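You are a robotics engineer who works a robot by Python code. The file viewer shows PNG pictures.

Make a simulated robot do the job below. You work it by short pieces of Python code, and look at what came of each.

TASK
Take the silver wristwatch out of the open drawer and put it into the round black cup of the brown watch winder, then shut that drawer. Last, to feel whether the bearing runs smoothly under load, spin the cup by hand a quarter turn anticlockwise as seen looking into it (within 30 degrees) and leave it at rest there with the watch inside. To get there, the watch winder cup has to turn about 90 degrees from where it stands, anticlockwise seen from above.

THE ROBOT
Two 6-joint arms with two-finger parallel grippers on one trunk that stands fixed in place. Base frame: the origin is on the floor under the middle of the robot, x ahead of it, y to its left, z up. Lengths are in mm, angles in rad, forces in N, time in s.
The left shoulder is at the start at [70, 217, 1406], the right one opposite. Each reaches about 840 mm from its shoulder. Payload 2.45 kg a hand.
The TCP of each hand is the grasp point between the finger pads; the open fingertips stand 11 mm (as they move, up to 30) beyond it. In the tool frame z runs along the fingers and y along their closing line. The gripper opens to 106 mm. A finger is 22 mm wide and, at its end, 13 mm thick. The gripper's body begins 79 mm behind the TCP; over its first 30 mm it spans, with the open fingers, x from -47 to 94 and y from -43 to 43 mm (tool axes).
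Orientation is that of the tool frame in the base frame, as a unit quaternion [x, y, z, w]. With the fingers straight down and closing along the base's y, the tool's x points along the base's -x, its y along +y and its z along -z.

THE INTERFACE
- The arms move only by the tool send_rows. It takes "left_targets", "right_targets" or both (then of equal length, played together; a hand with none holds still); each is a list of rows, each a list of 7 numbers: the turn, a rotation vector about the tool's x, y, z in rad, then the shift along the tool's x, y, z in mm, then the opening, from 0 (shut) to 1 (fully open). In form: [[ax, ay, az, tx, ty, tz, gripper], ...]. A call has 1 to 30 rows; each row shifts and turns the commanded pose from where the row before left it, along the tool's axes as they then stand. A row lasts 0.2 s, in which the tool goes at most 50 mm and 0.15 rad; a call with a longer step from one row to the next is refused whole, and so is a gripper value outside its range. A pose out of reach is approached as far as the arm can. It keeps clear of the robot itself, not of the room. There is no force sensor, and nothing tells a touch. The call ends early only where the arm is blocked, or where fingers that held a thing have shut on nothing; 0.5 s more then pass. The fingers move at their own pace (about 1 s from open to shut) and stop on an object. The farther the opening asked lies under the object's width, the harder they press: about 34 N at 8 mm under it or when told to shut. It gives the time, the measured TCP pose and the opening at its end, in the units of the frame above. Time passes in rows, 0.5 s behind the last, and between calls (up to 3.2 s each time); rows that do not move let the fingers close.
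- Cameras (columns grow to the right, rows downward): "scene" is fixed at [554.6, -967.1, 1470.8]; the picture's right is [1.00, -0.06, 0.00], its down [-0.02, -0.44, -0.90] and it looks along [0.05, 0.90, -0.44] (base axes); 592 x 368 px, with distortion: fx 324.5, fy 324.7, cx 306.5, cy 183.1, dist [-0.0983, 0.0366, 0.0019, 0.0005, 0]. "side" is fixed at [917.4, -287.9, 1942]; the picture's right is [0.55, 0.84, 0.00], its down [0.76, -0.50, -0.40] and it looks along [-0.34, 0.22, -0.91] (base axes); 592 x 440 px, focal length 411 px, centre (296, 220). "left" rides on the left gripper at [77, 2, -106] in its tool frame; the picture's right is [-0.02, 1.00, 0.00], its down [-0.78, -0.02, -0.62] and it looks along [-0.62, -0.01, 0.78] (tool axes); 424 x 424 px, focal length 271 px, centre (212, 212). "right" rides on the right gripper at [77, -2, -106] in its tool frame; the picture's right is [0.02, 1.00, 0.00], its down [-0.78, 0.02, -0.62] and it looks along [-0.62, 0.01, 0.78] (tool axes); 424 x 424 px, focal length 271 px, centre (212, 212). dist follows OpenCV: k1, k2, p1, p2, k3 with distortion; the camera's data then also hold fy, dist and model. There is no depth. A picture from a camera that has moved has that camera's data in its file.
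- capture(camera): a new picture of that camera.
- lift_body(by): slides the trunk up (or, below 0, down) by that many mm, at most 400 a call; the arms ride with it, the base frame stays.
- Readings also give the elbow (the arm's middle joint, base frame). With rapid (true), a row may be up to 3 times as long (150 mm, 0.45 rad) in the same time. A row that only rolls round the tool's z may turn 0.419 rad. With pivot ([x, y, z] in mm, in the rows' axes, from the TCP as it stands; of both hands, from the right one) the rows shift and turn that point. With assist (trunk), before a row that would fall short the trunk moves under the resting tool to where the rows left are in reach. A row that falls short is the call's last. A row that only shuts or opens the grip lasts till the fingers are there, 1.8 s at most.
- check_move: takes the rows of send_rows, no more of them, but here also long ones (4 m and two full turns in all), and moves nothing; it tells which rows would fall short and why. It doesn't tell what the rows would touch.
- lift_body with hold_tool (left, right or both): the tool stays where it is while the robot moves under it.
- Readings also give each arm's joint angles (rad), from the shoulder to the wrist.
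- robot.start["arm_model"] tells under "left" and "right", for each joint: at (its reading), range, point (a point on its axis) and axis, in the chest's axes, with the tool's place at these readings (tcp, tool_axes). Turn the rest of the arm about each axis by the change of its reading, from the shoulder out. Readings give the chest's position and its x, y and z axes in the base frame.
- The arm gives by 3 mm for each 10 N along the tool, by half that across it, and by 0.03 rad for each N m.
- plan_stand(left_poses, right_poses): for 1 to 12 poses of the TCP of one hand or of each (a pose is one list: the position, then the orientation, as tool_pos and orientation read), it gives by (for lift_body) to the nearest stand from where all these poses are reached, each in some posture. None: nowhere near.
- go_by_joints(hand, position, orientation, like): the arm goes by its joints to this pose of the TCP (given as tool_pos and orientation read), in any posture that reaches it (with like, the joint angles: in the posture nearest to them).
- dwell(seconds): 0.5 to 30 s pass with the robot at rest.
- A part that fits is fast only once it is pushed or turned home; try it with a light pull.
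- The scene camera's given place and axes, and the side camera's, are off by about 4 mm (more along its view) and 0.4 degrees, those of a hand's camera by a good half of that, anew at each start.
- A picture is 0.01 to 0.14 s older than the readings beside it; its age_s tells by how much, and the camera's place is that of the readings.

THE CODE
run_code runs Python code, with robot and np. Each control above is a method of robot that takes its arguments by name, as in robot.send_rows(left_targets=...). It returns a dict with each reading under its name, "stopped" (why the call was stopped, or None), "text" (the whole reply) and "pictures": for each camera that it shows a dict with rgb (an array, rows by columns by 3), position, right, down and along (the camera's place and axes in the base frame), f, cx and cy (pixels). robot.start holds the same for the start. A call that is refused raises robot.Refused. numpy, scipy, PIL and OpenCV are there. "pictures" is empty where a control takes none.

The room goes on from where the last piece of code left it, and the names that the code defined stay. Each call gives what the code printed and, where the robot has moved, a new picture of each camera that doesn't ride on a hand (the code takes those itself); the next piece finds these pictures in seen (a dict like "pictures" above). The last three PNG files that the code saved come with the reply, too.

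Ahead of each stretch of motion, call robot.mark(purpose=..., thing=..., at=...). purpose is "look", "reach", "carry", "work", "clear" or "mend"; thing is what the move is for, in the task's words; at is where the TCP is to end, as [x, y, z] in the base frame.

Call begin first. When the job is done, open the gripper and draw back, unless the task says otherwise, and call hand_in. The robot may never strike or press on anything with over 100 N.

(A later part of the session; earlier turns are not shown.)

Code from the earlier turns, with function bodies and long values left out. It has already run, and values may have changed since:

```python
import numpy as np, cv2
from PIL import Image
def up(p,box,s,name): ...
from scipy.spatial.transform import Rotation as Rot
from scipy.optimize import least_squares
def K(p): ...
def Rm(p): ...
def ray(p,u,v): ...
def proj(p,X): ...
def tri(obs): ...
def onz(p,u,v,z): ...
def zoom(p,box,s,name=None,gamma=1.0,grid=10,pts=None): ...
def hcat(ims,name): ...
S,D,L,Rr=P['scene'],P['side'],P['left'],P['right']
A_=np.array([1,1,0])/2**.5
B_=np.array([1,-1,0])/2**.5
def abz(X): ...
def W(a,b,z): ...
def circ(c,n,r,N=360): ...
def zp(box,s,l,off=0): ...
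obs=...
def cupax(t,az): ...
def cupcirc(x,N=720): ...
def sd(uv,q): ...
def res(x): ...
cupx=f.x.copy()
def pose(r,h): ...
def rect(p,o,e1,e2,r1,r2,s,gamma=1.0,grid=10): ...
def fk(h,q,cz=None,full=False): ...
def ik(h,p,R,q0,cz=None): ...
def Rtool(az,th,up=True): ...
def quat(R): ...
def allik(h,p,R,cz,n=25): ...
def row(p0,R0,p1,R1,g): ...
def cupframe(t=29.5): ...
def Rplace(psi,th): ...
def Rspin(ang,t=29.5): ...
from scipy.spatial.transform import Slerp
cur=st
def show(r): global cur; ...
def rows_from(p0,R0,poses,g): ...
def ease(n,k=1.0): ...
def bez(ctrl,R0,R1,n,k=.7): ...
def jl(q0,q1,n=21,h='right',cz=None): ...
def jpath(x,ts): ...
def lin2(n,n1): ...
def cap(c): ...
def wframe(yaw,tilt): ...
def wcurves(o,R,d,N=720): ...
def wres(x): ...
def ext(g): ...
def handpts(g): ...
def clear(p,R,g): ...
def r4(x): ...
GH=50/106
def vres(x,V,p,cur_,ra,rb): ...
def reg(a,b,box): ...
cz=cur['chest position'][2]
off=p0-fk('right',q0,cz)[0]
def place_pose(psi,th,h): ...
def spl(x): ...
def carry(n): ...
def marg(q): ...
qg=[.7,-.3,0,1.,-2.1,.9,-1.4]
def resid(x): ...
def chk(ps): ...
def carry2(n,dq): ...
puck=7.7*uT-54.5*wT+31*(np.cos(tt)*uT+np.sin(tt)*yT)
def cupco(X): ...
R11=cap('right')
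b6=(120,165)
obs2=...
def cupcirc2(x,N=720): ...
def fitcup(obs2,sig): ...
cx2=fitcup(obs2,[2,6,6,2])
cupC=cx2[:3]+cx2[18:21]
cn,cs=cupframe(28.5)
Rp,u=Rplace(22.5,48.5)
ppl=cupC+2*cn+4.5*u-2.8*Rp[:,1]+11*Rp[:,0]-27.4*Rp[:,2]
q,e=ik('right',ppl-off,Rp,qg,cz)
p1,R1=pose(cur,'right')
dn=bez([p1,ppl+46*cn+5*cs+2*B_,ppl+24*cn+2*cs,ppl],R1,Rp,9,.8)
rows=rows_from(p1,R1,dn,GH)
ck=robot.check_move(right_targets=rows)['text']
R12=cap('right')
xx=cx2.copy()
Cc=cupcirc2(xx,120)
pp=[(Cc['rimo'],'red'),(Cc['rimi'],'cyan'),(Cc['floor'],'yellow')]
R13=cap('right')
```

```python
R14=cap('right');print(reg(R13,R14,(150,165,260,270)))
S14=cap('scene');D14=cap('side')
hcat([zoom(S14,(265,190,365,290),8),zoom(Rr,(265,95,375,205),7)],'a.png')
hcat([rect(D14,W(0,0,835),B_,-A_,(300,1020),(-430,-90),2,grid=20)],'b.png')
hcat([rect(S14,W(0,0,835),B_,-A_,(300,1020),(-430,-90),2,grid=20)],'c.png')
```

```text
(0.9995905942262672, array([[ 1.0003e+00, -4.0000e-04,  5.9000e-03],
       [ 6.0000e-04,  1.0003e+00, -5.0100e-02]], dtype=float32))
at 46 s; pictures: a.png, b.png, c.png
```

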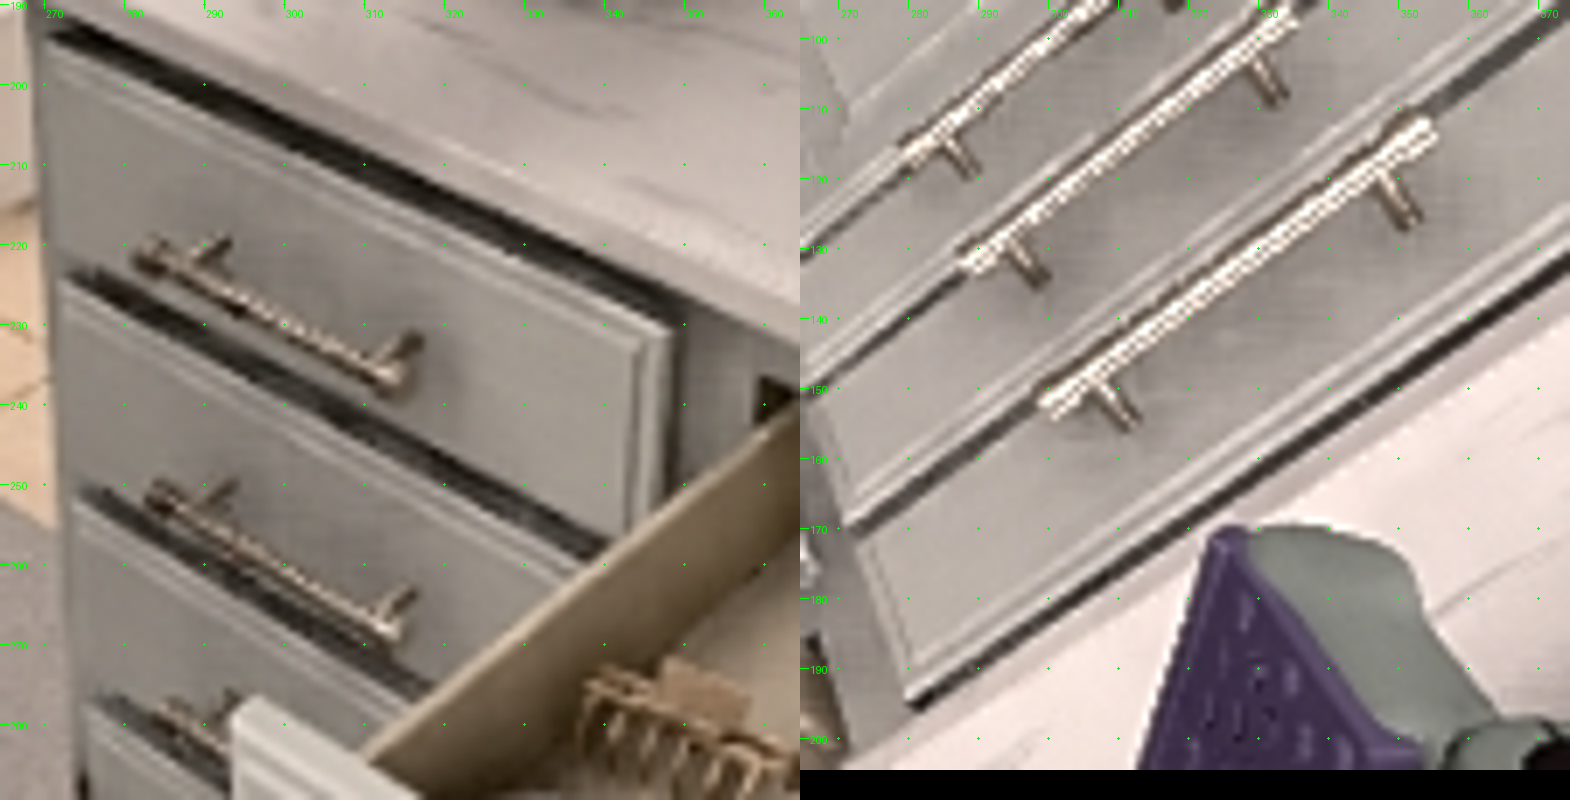

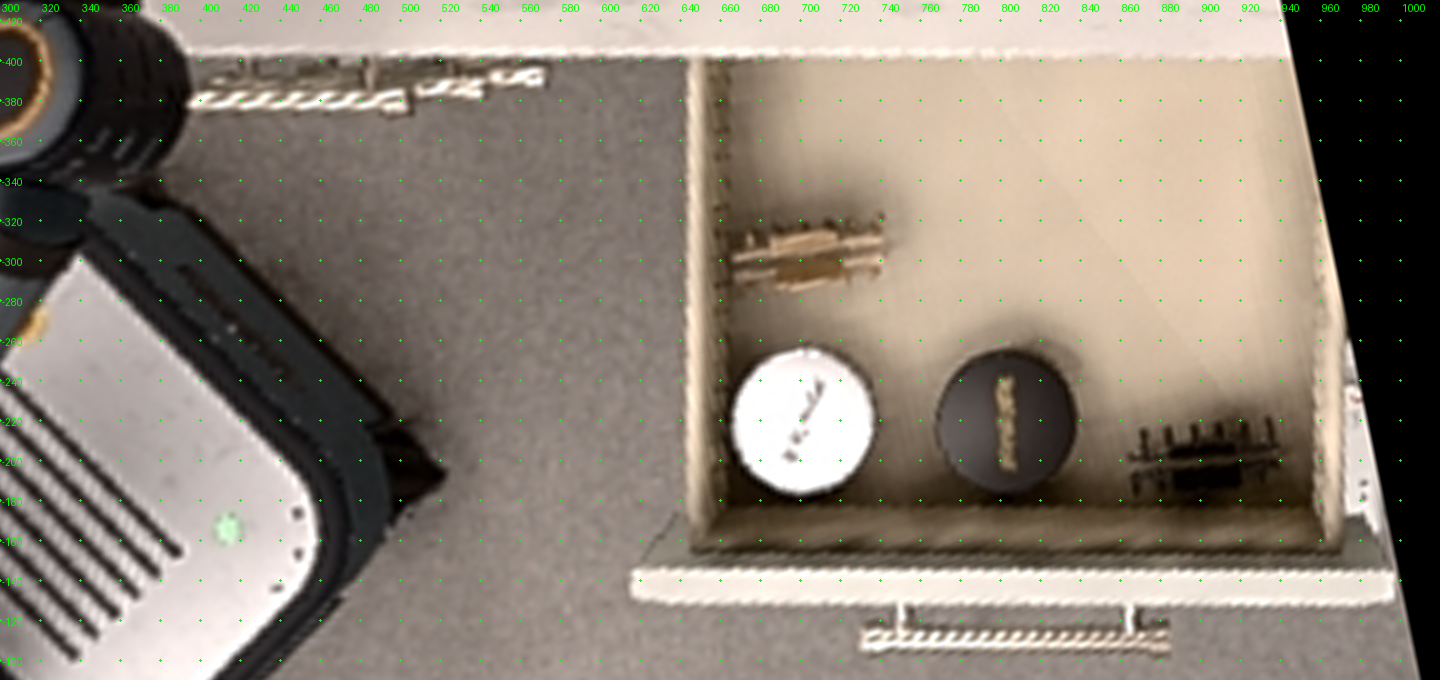

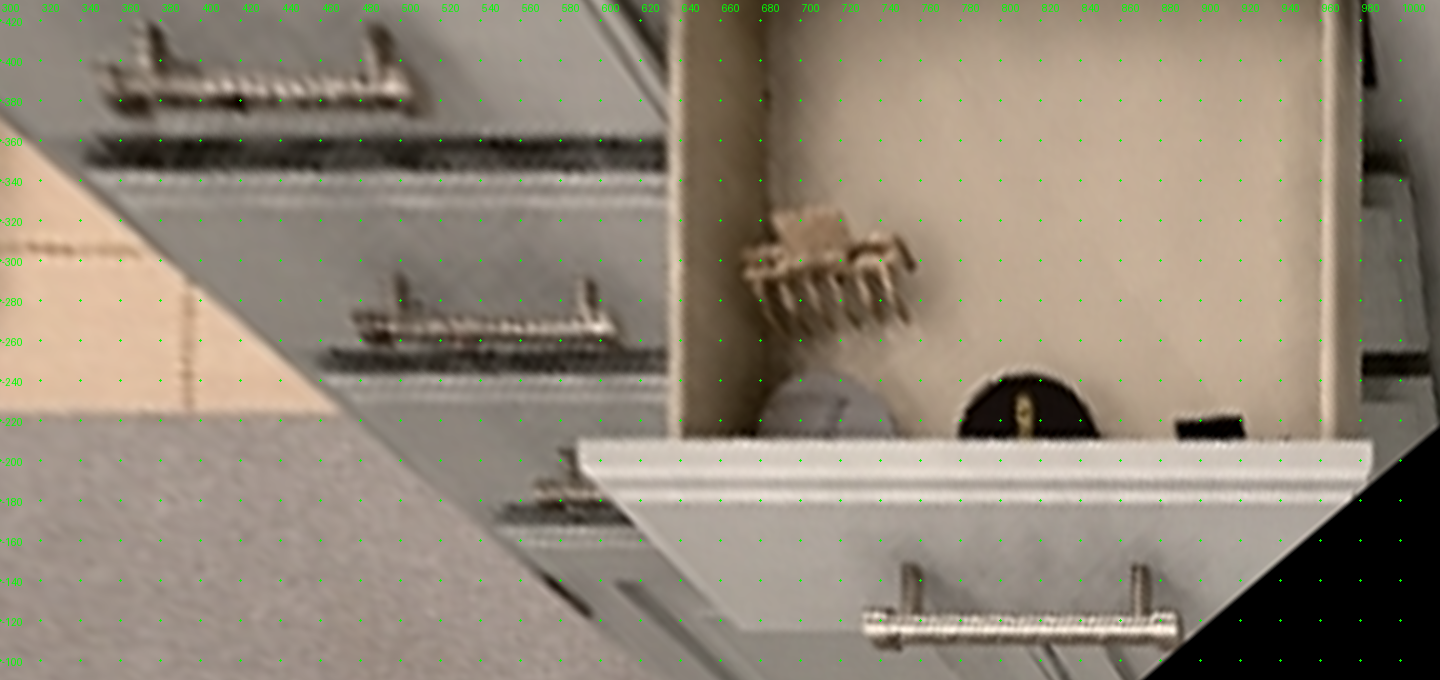

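```python
p1,R1=pose(cur,'right');cz=cur['chest position'][2]
Rd=Rtool(25,56)
lead=((handpts(0)@Rd.T)@A_).max();print('lead',lead)
def pushp(a):
    p=W(0,682,856)-28*Rd[:,2];return p+(a-lead-p@A_)*A_
for a in (120,270,416): print(ik('right',pushp(a)-off,Rd,[.3,.3,0,1.2,-1.8,.5,-1.2],cz))
pc1=p1+30*cn+6*cs+6*B_
Rc1=Rplace(21,53)[0]
pd=pushp(122)
ps1=bez([p1,p1+14*cn+2*cs,pc1],R1,Rc1,2,0)
ps2=bez([pc1,pc1+40*cn+60*B_,W(120,560,1110),pd+W(-90,-25,60),pd],Rc1,Rd,21,.45)
ps=ps1+ps2
G=np.interp(np.arange(len(ps)),[0,4,16],[67,67,0])
q=np.array(cur['right_joint angles'])
for (p,R),g in list(zip(ps,G))[::2]:
    q,e=ik('right',p-off,R,q,cz);X=abz(p+handpts(g)@R.T)
    dd=np.sqrt(np.maximum(0,143-X[:,0])**2+np.maximum(0,625-X[:,1])**2+np.maximum(0,X[:,2]-893)**2).min()
    c=cupco(p+handpts(g)@R.T);dc=np.hypot(np.maximum(0,np.hypot(c[:,0],c[:,1])-47),np.maximum(0,c[:,2])).min()
    print(abz(p).round(),q.round(2),round(e,1),marg(q),clear(p,R,g),round(dd),round(dc))
rows=rows_from(p1,R1,ps,G/106)
ck=robot.check_move(right_targets=rows)['text']
print(round(max(np.linalg.norm(r[:3]) for r in rows),3),round(max(np.linalg.norm(r[3:6]) for r in rows)),ck)
```

```text
lead 31.506159802029227
(array([-0.09464113,  0.72312584,  0.        ,  1.29997482, -1.42327399,
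        0.63175306, -1.23665678]), np.float64(1.5382723075210107e-13))
(array([ 0.2572403 ,  0.36860551,  0.        ,  1.12663776, -1.97326525,
        0.6970257 , -1.03671731]), np.float64(5.919804659828625e-13))
(array([ 0.73677173,  0.10637729,  0.        ,  0.47433102, -2.063743  ,
        0.53095972, -1.24582375]), np.float64(2.792823142729483e-13))
[ 598.  414. 1094.] [ 0.81 -0.3   0.    0.78 -2.08  0.9  -1.53] 0.0 0.018 122.5 237 18
[ 589.  426. 1113.] [ 0.78 -0.28  0.    0.87 -2.08  0.92 -1.47] 0.0 0.025 138.9 244 39
[ 561.  445. 1119.] [ 0.68 -0.26  0.    1.07 -2.17  0.96 -1.32] 3.1 0.028 147.7 242 57
[ 501.  470. 1119.] [ 0.5  -0.19  0.    1.36 -2.2   0.96 -1.2 ] 19.7 0.043 151.4 234 89
[ 411.  500. 1108.] [ 0.29  0.    0.    1.64 -2.1   0.96 -1.08] 27.4 0.184 145.7 217 165
[ 308.  534. 1085.] [ 0.13  0.38  0.    1.82 -1.89  0.96 -0.9 ] 5.9 0.529 146.6 185 263
[ 208.  569. 1049.] [-0.12  0.82  0.    1.85 -1.49  0.7  -0.98] 0.0 0.903 199.2 139 365
[ 130.  602. 1005.] [-0.35  1.1   0.    1.75 -0.95  0.5  -1.35] 0.0 1.122 257.1 91 453
[ 82. 630. 959.] [-0.38  1.07  0.    1.6  -0.84  0.53 -1.5 ] 0.0 1.091 298.5 59 516
[ 66. 652. 919.] [-0.29  0.94  0.    1.46 -1.03  0.59 -1.43] 0.0 0.98 314.2 51 548
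[ 73. 666. 890.] [-0.18  0.81  0.    1.36 -1.24  0.63 -1.33] 0.0 0.882 309.3 39 556
[ 90. 674. 872.] [-0.09  0.72  0.    1.3  -1.43  0.63 -1.23] 0.0 0.808 294.6 21 550
0.049 57 right hand would fall short: row 6, 7, 8, 9, 10, 11, 12, 13, 14 (row 6: joint 5 at its end (1 is at the shoulder); short by 30.0 mm and 0.035 rad; another posture of the arm reaches the last pose; with assist the robot looks for a place from which the rows are in reach)
at 46 s; pictures: scene, side
```

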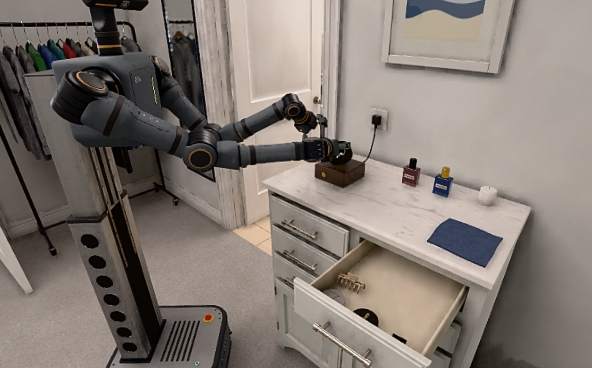

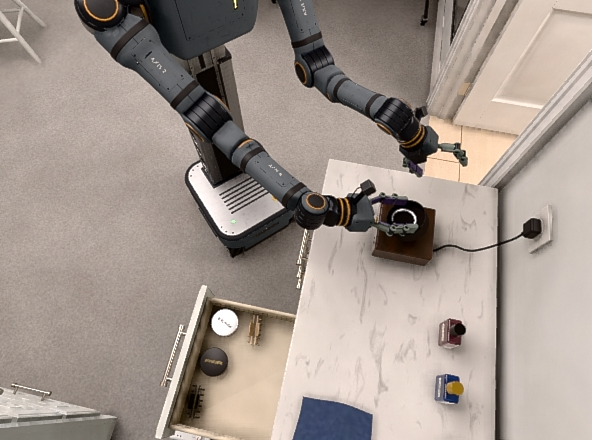

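```python
n=25
pos=bez([pc1,pc1+35*cn+70*B_,W(150,570,1080),pd+W(-75,-20,55),pd],Rc1,Rd,n,.45)
sl=Slerp([0,.36,1],Rot.from_matrix([Rc1,Rtool(43,82),Rd]))
ps=ps1+[(p,sl(min(t,1)).as_matrix()) for (p,_),t in zip(pos,ease(n,.45))]
G=np.interp(np.arange(len(ps)),[0,5,18],[67,67,0])
q=np.array(cur['right_joint angles']);mm=[]
for (p,R),g in list(zip(ps,G)):
    q,e=ik('right',p-off,R,q,cz);X=abz(p+handpts(g)@R.T)
    dd=np.sqrt(np.maximum(0,143-X[:,0])**2+np.maximum(0,625-X[:,1])**2+np.maximum(0,X[:,2]-893)**2).min()
    c=cupco(p+handpts(g)@R.T);dc=np.hypot(np.maximum(0,np.hypot(c[:,0],c[:,1])-47),np.maximum(0,c[:,2])).min()
    mm.append([q[5],q[1],e,marg(q),clear(p,R,g),dd,dc])
mm=np.array(mm);print(mm.min(0).round(2),mm.max(0).round(2))
rows=rows_from(p1,R1,ps,G/106)
ck=robot.check_move(right_targets=rows)['text']
print(round(max(np.linalg.norm(r[:3]) for r in rows),3),round(max(np.linalg.norm(r[3:6]) for r in rows)),ck)
assert 'every' in ck and mm[:,4:].min()>12
robot.mark(purpose='reach',thing='open drawer',at=pd.round().tolist())
show(robot.send_rows(right_targets=rows));print(pd)
R15=cap('right')
hcat([zoom(R15,(0,0,424,424),2,grid=0),zoom(cap('side'),(365,190,445,275),8,gamma=.5)],'a.png')
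```

```text
[ 5.200e-01 -3.000e-01  0.000e+00  2.000e-02  1.225e+02  2.100e+01
  1.755e+01] [  0.94   0.96   0.     0.99 307.3  242.38 553.68]
0.051 47 every row is in reach
stopped: None clock 52.2 chest [3.3, -1.6, 1335.7]
left abz [ 688.2  252.5 1058.4] [665.2, 308.1, 1058.4] [0.353, 0.857, 0.346, 0.145] gap 106.2 [0.56, -0.037, 0.0, 1.468, -0.553, -1.445, -0.867]
right abz [ 91.3 676.2 869. ] [542.7, -413.6, 869.0] [0.862, 0.193, 0.457, -0.105] gap 0.0 [-0.054, 0.7, 0.0, 1.257, -1.435, 0.656, -1.26]
[ 540.62167777 -412.64406165  871.6574013 ]
at 52 s; pictures: scene, side, a.png
```

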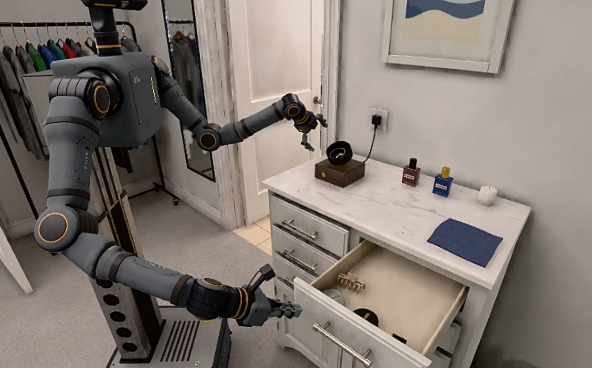

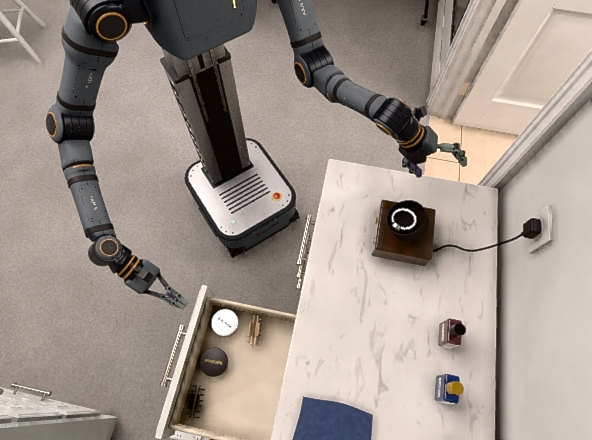

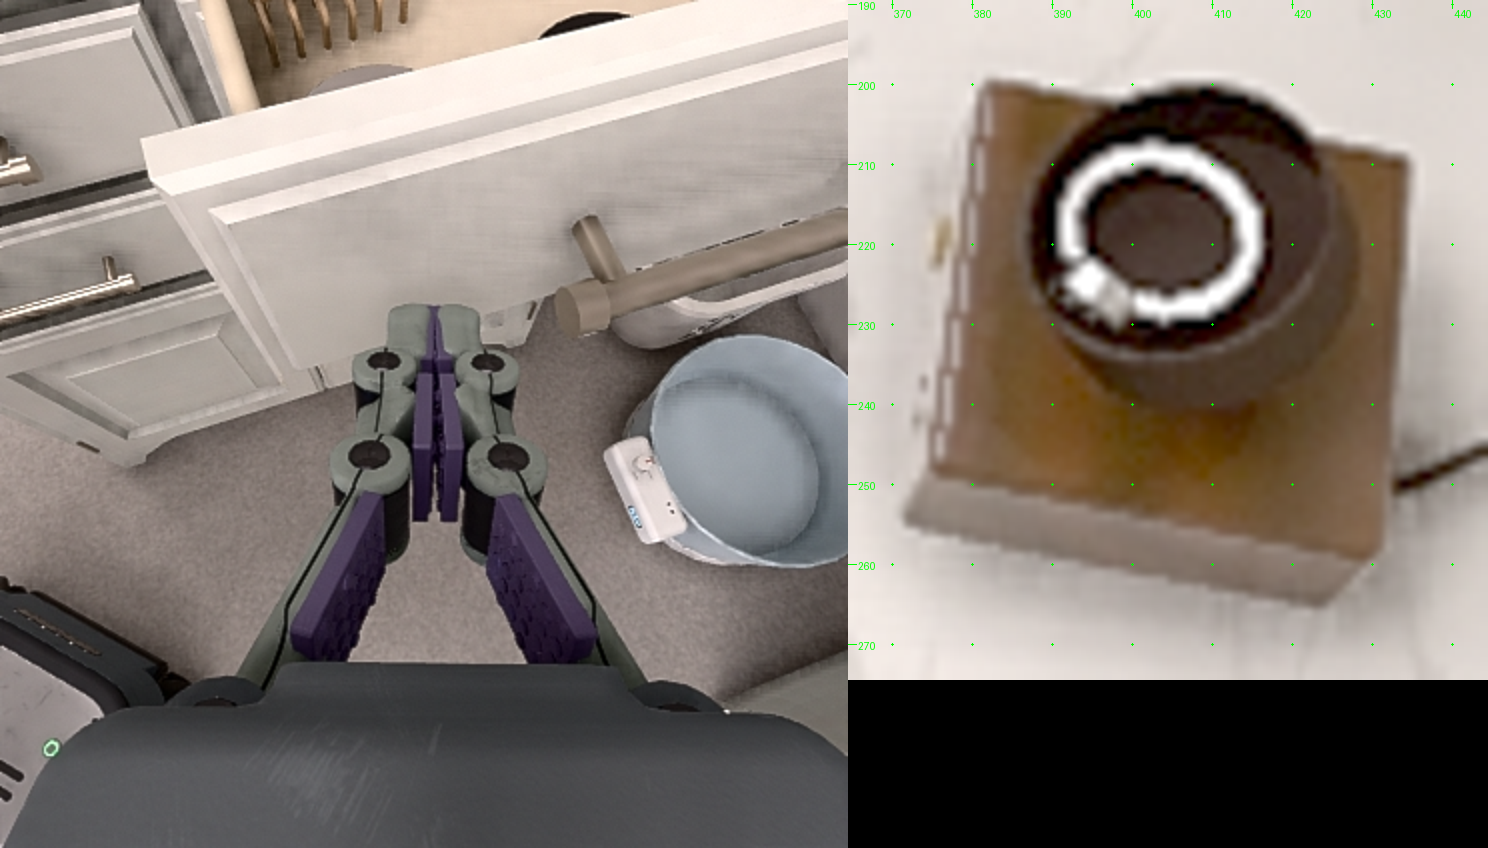

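```python
print('post root',abz(onz(R15,292.5,113,835)).round(1),'handle end',abz(onz(R15,283.5,156,835)).round(1),'top inner corner',abz(onz(R15,70.5,69,891)).round(1))
p1,R1=pose(cur,'right');pc=(p1+pd)/2
a0=pc@A_+lead
steps=np.array([8,9,10,14,19,24,27,28,28,28,26,22,18,13,9,5,3.]);steps*=(414-a0)/steps.sum()
aa=a0+np.cumsum(steps)
ps=[(pushp(a)+(pc-pushp(a0))*max(0,1-(i+1)/2),Rd) for i,a in enumerate(aa)]
rows=rows_from(pc,R1,ps,0.0)
ck=robot.check_move(right_targets=rows)['text'];print(ck);assert 'every' in ck
robot.mark(purpose='work',thing='open drawer',at=pushp(414).round().tolist())
show(robot.send_rows(right_targets=rows));print(abz(pushp(414)),quat(Rd))
R16=cap('right');S16=cap('scene');D16=cap('side');cur16=cur
hcat([zoom(R16,(0,0,424,424),2,grid=0),zoom(S16,(300,200,500,368),4,grid=0)],'a.png')
a=rect(D16,W(0,0,835),B_,-A_,(300,1020),(-460,-330),2.2,grid=20);b=rect(S16,W(0,0,835),B_,-A_,(300,1020),(-500,-330),2.2,grid=20)
o=Image.new('RGB',(a.width,a.height+b.height));o.paste(a,(0,0));o.paste(b,(0,a.height));o.save('b.png')
```

```text
post root [147.3 756.3 835. ] handle end [118.5 736.9 835. ] top inner corner [168.8 633.2 891. ]
every row is in reach
stopped: None clock 55.9 chest [3.5, -0.7, 1337.5]
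left abz [ 688.4  252.5 1058.6] [665.3, 308.2, 1058.6] [0.353, 0.857, 0.346, 0.145] gap 106.2 [0.557, -0.037, 0.0, 1.47, -0.553, -1.443, -0.867]
right abz [383.  678.6 870. ] [750.7, -209.0, 870.0] [0.861, 0.19, 0.461, -0.102] gap 0.0 [0.85, 0.108, 0.0, 0.248, -1.866, 0.487, -1.48]
[382.4938402  674.06066862 871.6574013 ] [0.862018209404327, 0.1911048361259634, 0.45834321220422025, -0.10161224380429604]
at 56 s; pictures: scene, side, a.png, b.png
```

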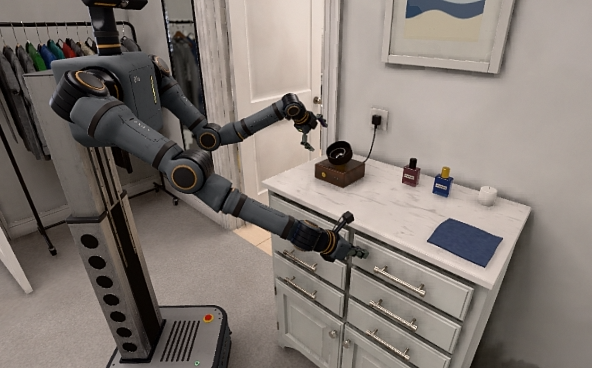

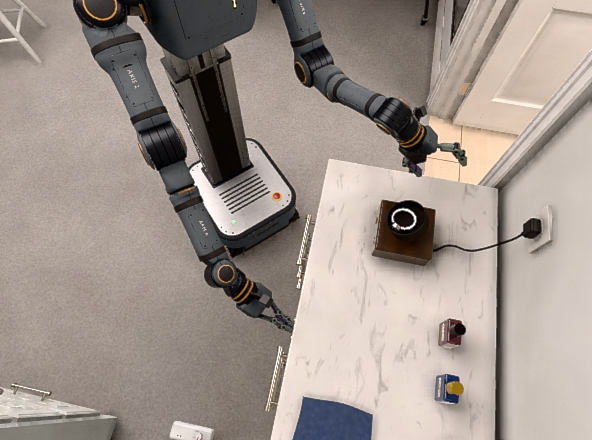

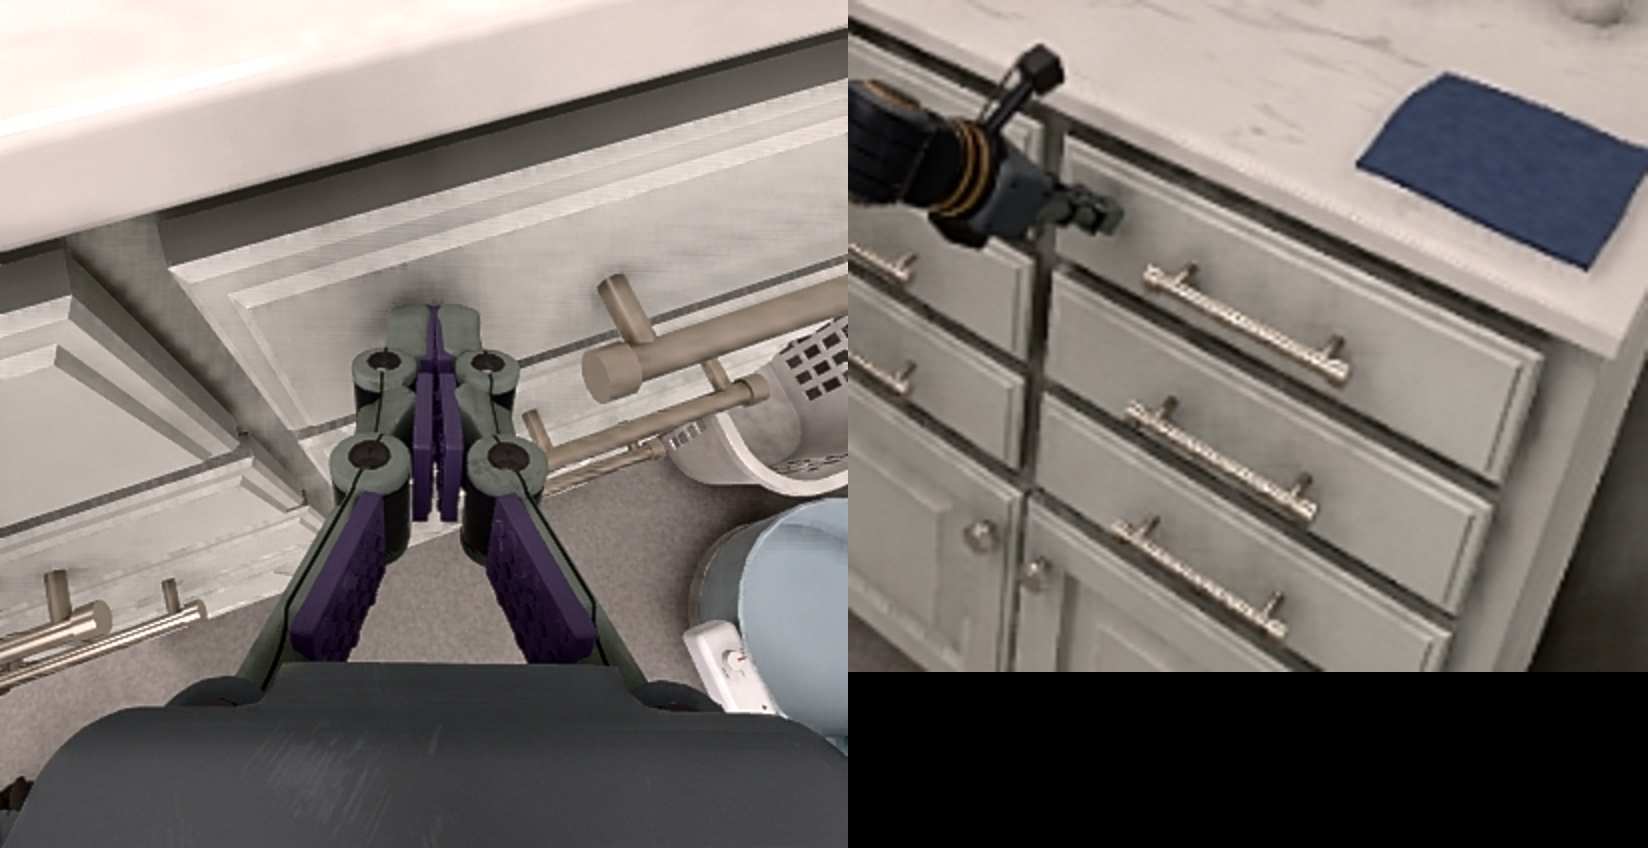

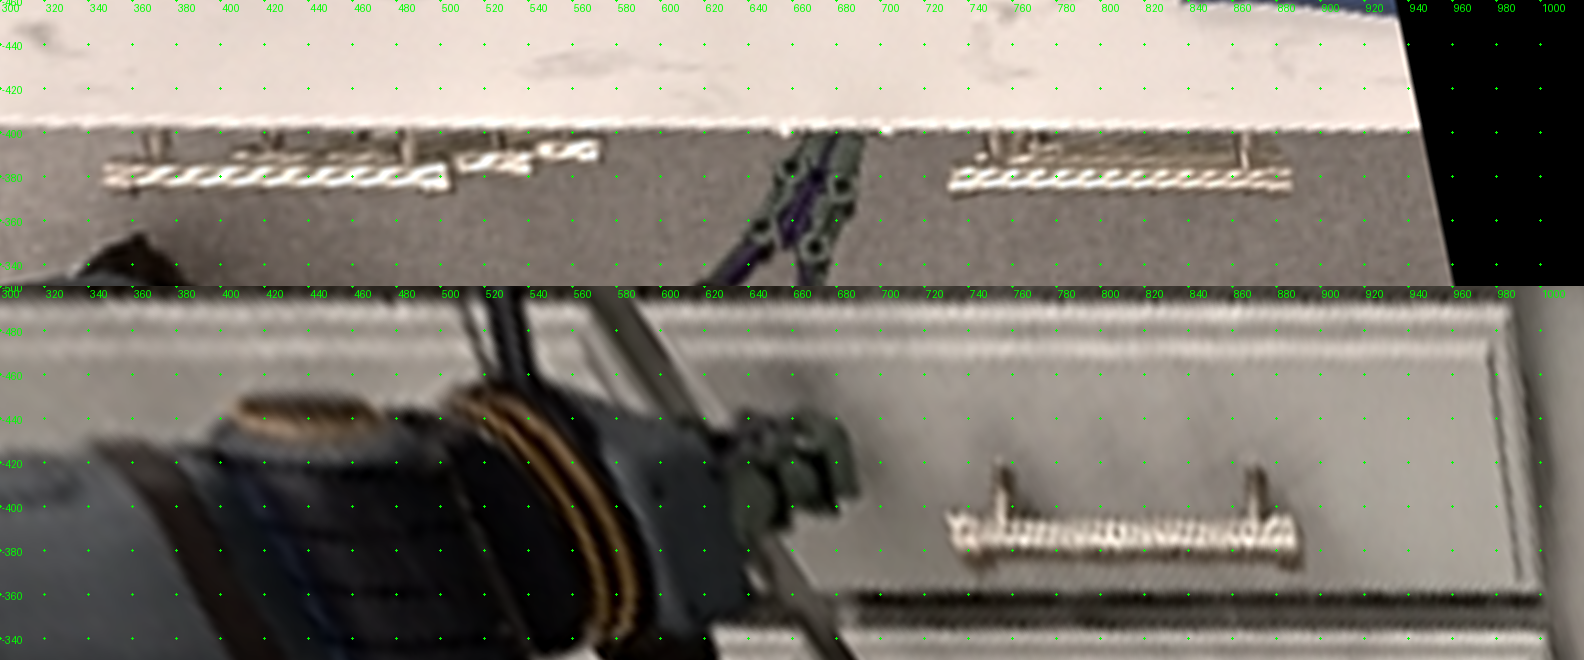

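```python
e_n=[abz(onz(R16,u,v,891))[0] for u,v in [(34.5,148),(0,157.5)]];e_d=[abz(onz(R16,u,v,891))[0] for u,v in [(93.5,141),(423,48)]]
print(np.round(e_n,1),np.round(e_d,1))
rect(R16,W(0,0,891),B_,-A_,(560,800),(-460,-390),6,.8).save('a.png')
zoom(R16,(0,95,200,205),8,'b.png')
```

```text
[422.1 422.2] [417.5 416.8]
at 56 s; pictures: a.png, b.png
```

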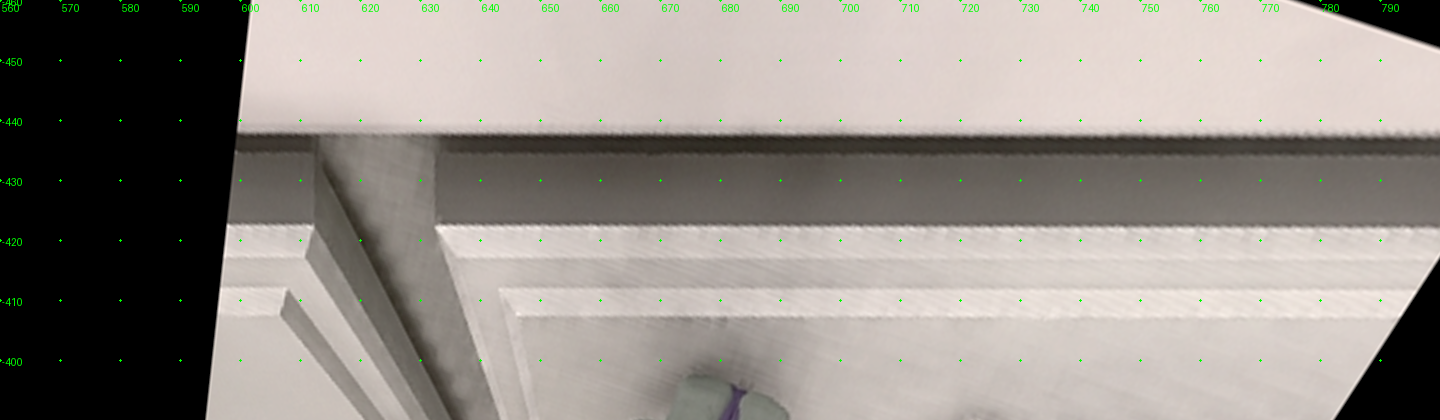

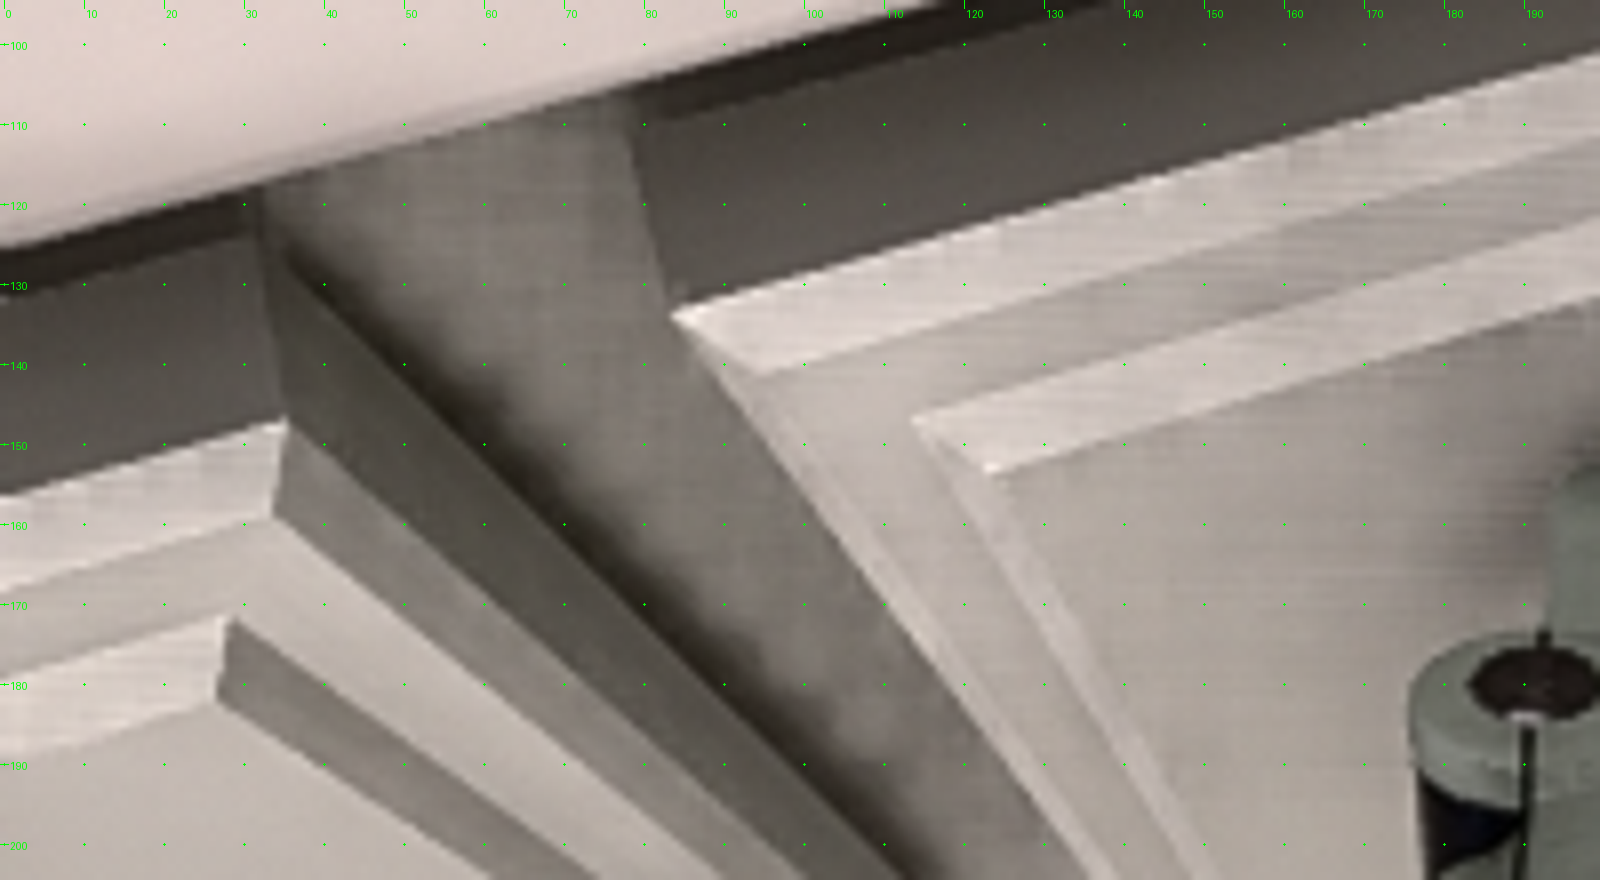

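```python
p1,R1=pose(cur,'right')
pr=p1+W(-150,-25,25)
ps=bez([p1,pr],R1,R1,7,.6);G=np.array([0,0,10,35,65,95,106])
rows=rows_from(p1,R1,ps,G/106)
ck=robot.check_move(right_targets=rows)['text'];print(ck);assert 'every' in ck
robot.mark(purpose='clear',thing='drawer',at=pr.round().tolist())
show(robot.send_rows(right_targets=rows))
cupC=W(620.3,411.7,1059.0)
p0,R0=pose(cur,'left');Rs=Rspin(0,28.5);pq=cupC+26*cn
ps=bez([p0,p0+80*cn-25*cs,pq+22*cn-50*B_,pq],R0,Rs,10,.6)
dcs=[]
for p,R in ps:
    c=cupco(p+handpts(106)@R.T);dcs.append(np.hypot(np.maximum(0,np.hypot(c[:,0],c[:,1])-47),np.maximum(0,c[:,2])).min().round())
print(dcs)
rows=rows_from(p0,R0,ps,1.0)
rest=[(cupC-4.5*cn,Rs)]+[(cupC-4.5*cn,Rspin(a,28.5)) for a in (20,40,60,80,100)]+[(cupC+100*cn,Rspin(100,28.5))]
ck=robot.check_move(left_targets=rows_from(p0,R0,ps+rest,1.0))['text'];print(ck);assert 'every' in ck and min(dcs)>12
robot.mark(purpose='reach',thing='round black cup of the watch winder',at=(cupC-4.5*cn).round().tolist())
show(robot.send_rows(left_targets=rows));print(pq,quat(Rs))
L17=cap('left');cur17=cur
xx=cx2.copy();xx[:3]=cupC;Cc=cupcirc2(xx,120);pp=[(Cc['rimo'],'red'),(Cc['boto'],'cyan'),(Cc['floor'],'yellow')]
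zoom(L17,(90,70,340,260),6,'a.png',gamma=.55,pts=pp)
zoom(L17,(0,0,424,424),2,'b.png',grid=0,gamma=.7)
```

```text
every row is in reach
stopped: None clock 57.7 chest [3.5, -1.1, 1337.5]
left abz [ 688.7  252.8 1058.7] [665.7, 308.2, 1058.7] [0.353, 0.857, 0.346, 0.145] gap 106.2 [0.559, -0.037, 0.0, 1.468, -0.553, -1.443, -0.867]
right abz [233.9 651.5 898.3] [626.1, -295.3, 898.3] [0.861, 0.189, 0.461, -0.103] gap 105.6 [0.159, 0.387, 0.0, 1.321, -2.059, 0.71, -0.876]
[np.float64(87.0), np.float64(95.0), np.float64(83.0), np.float64(66.0), np.float64(48.0), np.float64(34.0), np.float64(26.0), np.float64(22.0), np.float64(19.0), np.float64(17.0)]
every row is in reach
stopped: None clock 60.9 chest [4.7, -1.3, 1337.5]
left abz [ 608.2  410.5 1083.2] [720.3, 139.8, 1083.2] [0.371, 0.895, 0.228, 0.094] gap 106.2 [1.04, -0.276, 0.0, 0.787, -0.553, -1.55, -0.637]
right abz [234.5 651.9 897.2] [626.8, -295.1, 897.2] [0.861, 0.189, 0.461, -0.103] gap 105.6 [0.157, 0.389, 0.0, 1.323, -2.058, 0.71, -0.88]
[ 720.96174111  138.73001748 1081.84924493] [0.3709086112809192, 0.8954525997553655, 0.22741598928973988, 0.09419878706430479]
at 61 s; pictures: scene, side, a.png, b.png
```

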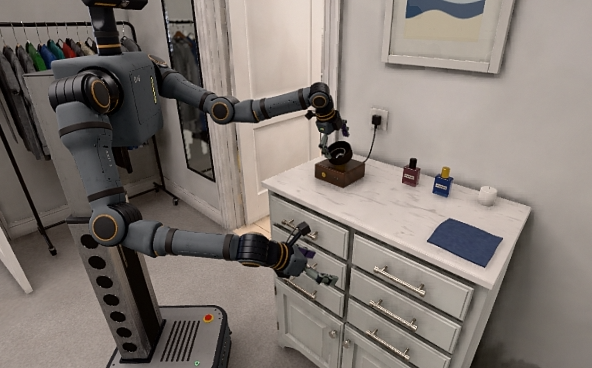

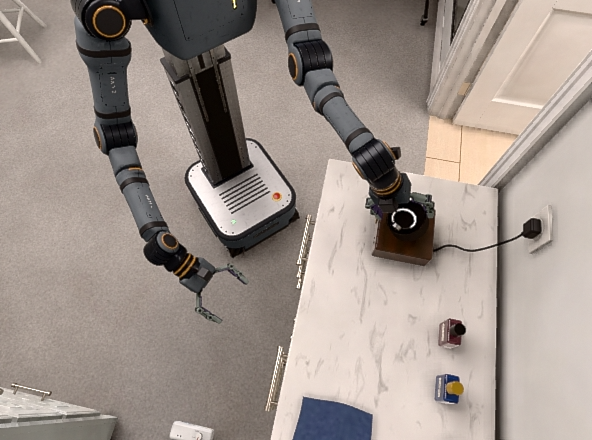

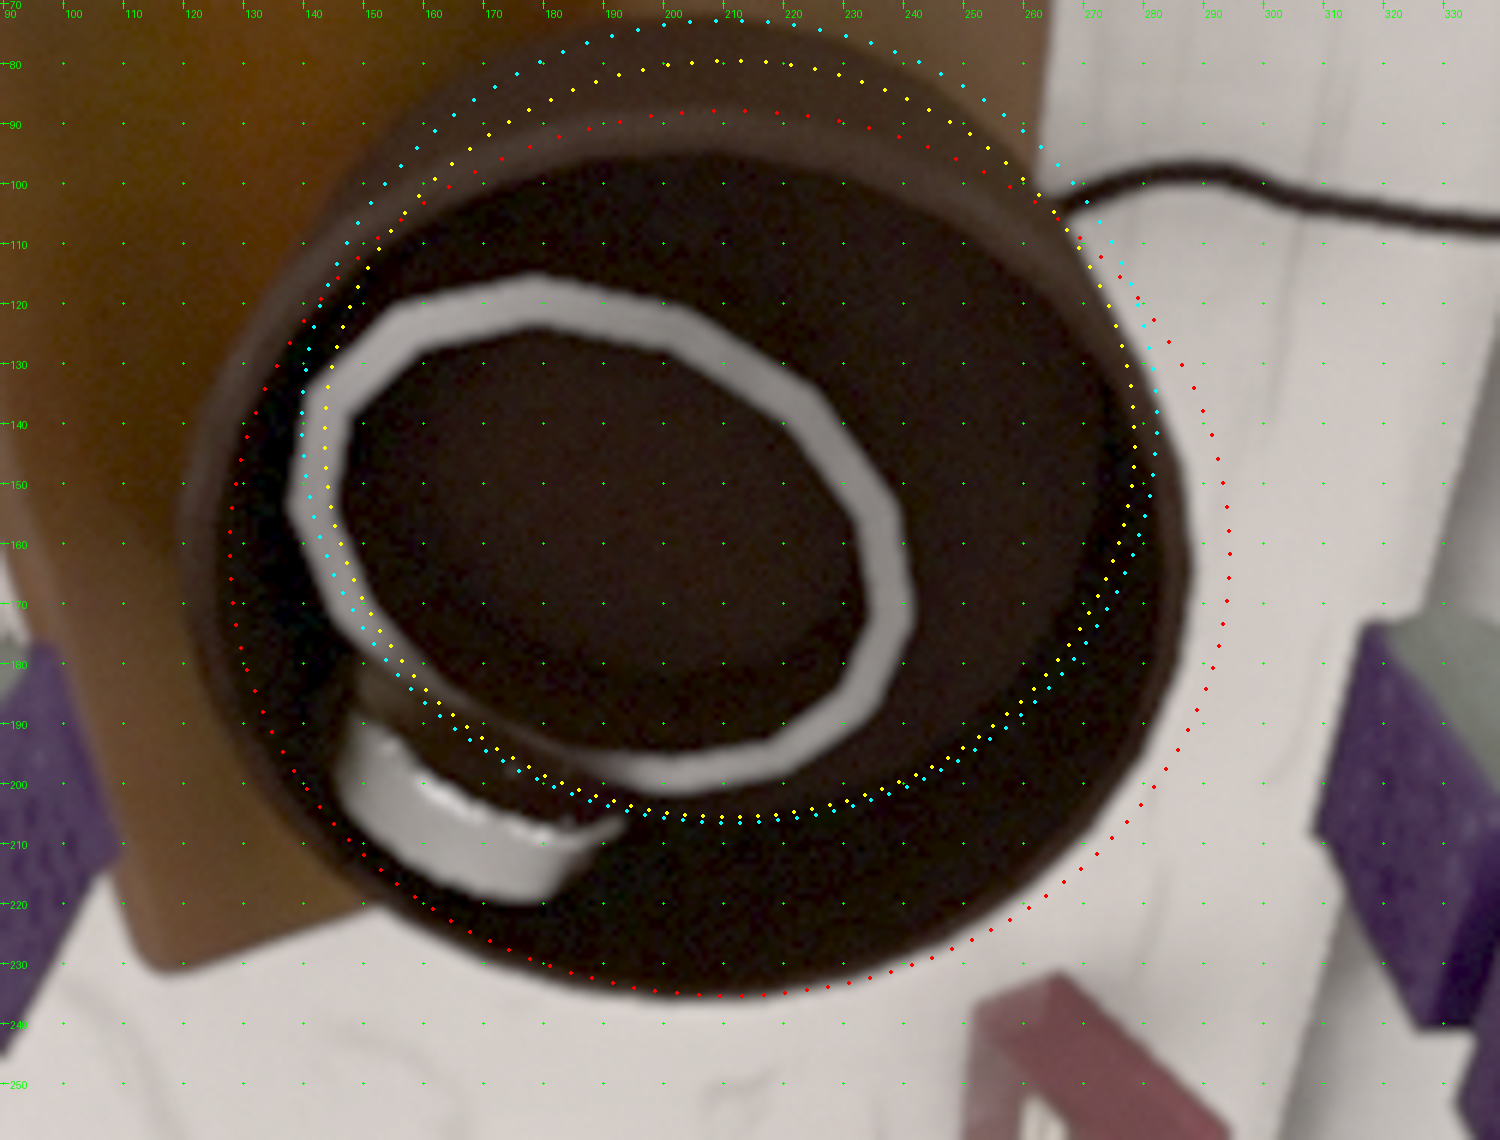

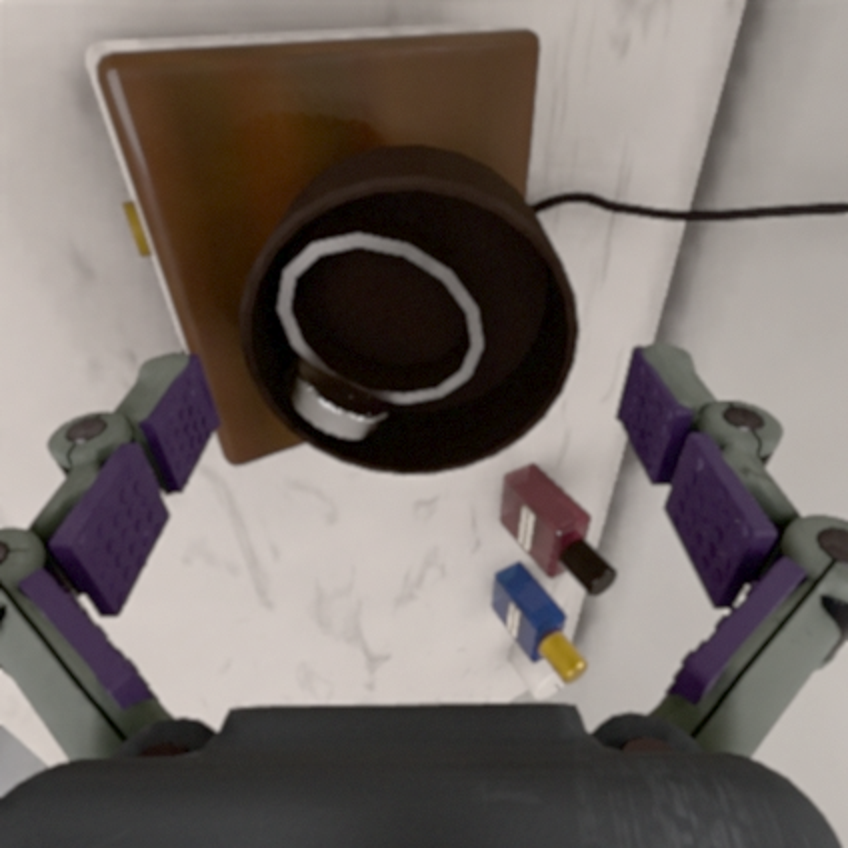

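```python
p0,R0=pose(cur,'left')
fp=np.array([(11,-53,11),(11,53,11),(-11,-53,11),(-11,53,11)],float);fo=np.array([(98,177),(317,173.5),(110,212),(308,208.5)])
print(proj(L17,p0+fp@R0.T).round(1))
f=least_squares(lambda d:(proj(L17,p0+(fp+d)@R0.T)-fo).ravel(),[0,0,0]);dcam=f.x;print('fingers seem shifted by',dcam.round(2),f.fun.round(1))
b7=(90,70)
o7=[('rimo',zp(b7,6,[(178,520),(195,670),(260,800),(370,905),(520,980),(700,1006),(880,975),(1020,900),(1130,780),(1185,650),(1193,560),(1175,450),(215,370),(290,265),(420,165),(560,118),(700,110),(850,135)])),
('boto',zp(b7,6,[(380,140),(480,65),(600,22),(700,15),(820,32),(920,82),(1000,150)]))]
def r7(x):
    xx=cx2.copy();xx[:5]=x[:5];xx[6]=x[5];C=cupcirc2(xx);r=[]
    for k,l in o7:
        uv=proj(L17,C[k]);r+=[sd(uv,np.array(q)) for q in l]
    return r+[(x[5]-32)/1,(x[4]+2.356)/.01]
f=least_squares(r7,list(cupC)+[.497,-2.356,32],x_scale=[1,1,1,.01,.01,1]);print(abz(f.x[:3]).round(1),np.degrees(f.x[3:5]),f.x[5],np.std(f.fun))
print('in tool frame',(R0.T@(f.x[:3]-p0)).round(1),'corrected',(R0.T@(f.x[:3]-p0)-dcam).round(1),abz(f.x[:3]-R0@dcam).round(1))
cupL=f.x[:3]-R0@dcam
```

```text
[[105.  172.8]
 [321.1 168.4]
 [115.9 208.2]
 [311.8 204.5]]
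fingers seem shifted by [-0.76 -2.67 -2.72] [ 0.2  0.1 -0.1 -0.8 -0.1  0.5 -0.   0.3]
[ 615.4  410.7 1059.3] [  28.65560685 -135.11745254] 32.09189501482786 0.3244199036474009
in tool frame [-0.3 -5.1 24.4] corrected [ 0.5 -2.4 27.1] [ 619.   410.  1058.2]
at 61 s; pictures: none, as the robot has not moved
```

```python
cupC=W(619.2,410.8,1058.4);pgr=cupC-4*cn
pc=(p0+pq)/2
rows=rows_from(pc,R0,bez([pc,cupC+12*cn,pgr],R0,Rs,4,.7),1.0)+[[0,0,0,0,0,0,87.5/106]]
ck=robot.check_move(left_targets=rows)['text'];print(ck);assert 'every' in ck
robot.mark(purpose='reach',thing='round black cup of the watch winder',at=pgr.round().tolist())
show(robot.send_rows(left_targets=rows));print(abz(pgr),quat(Rs))
L18=cap('left');cur18=cur;D18=cap('side')
def cupview(p,h=-9,bias=0): return rect(p,cupC+h*cn+bias,B_,-cs,(-70,70),(-70,70),5,.6,grid=10)
hcat([zoom(L18,(0,0,424,424),2,grid=0,gamma=.7),cupview(L18,bias=pose(cur,'left')[1]@dcam)],'a.png')
```

```text
every row is in reach
stopped: None clock 62.7 chest [4.7, -1.4, 1337.5]
left abz [ 622.   410.4 1055.3] [730.0, 149.6, 1055.3] [0.37, 0.897, 0.224, 0.093] gap 91.6 [1.063, -0.244, 0.0, 0.668, -0.525, -1.459, -0.6]
right abz [234.5 652.  897.1] [626.8, -295.2, 897.1] [0.861, 0.189, 0.461, -0.103] gap 105.6 [0.157, 0.389, 0.0, 1.323, -2.058, 0.71, -0.88]
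[ 621.10863504  410.8        1054.88473155] [0.3709086112809192, 0.8954525997553655, 0.22741598928973988, 0.09419878706430479]
at 63 s; pictures: scene, side, a.png
```

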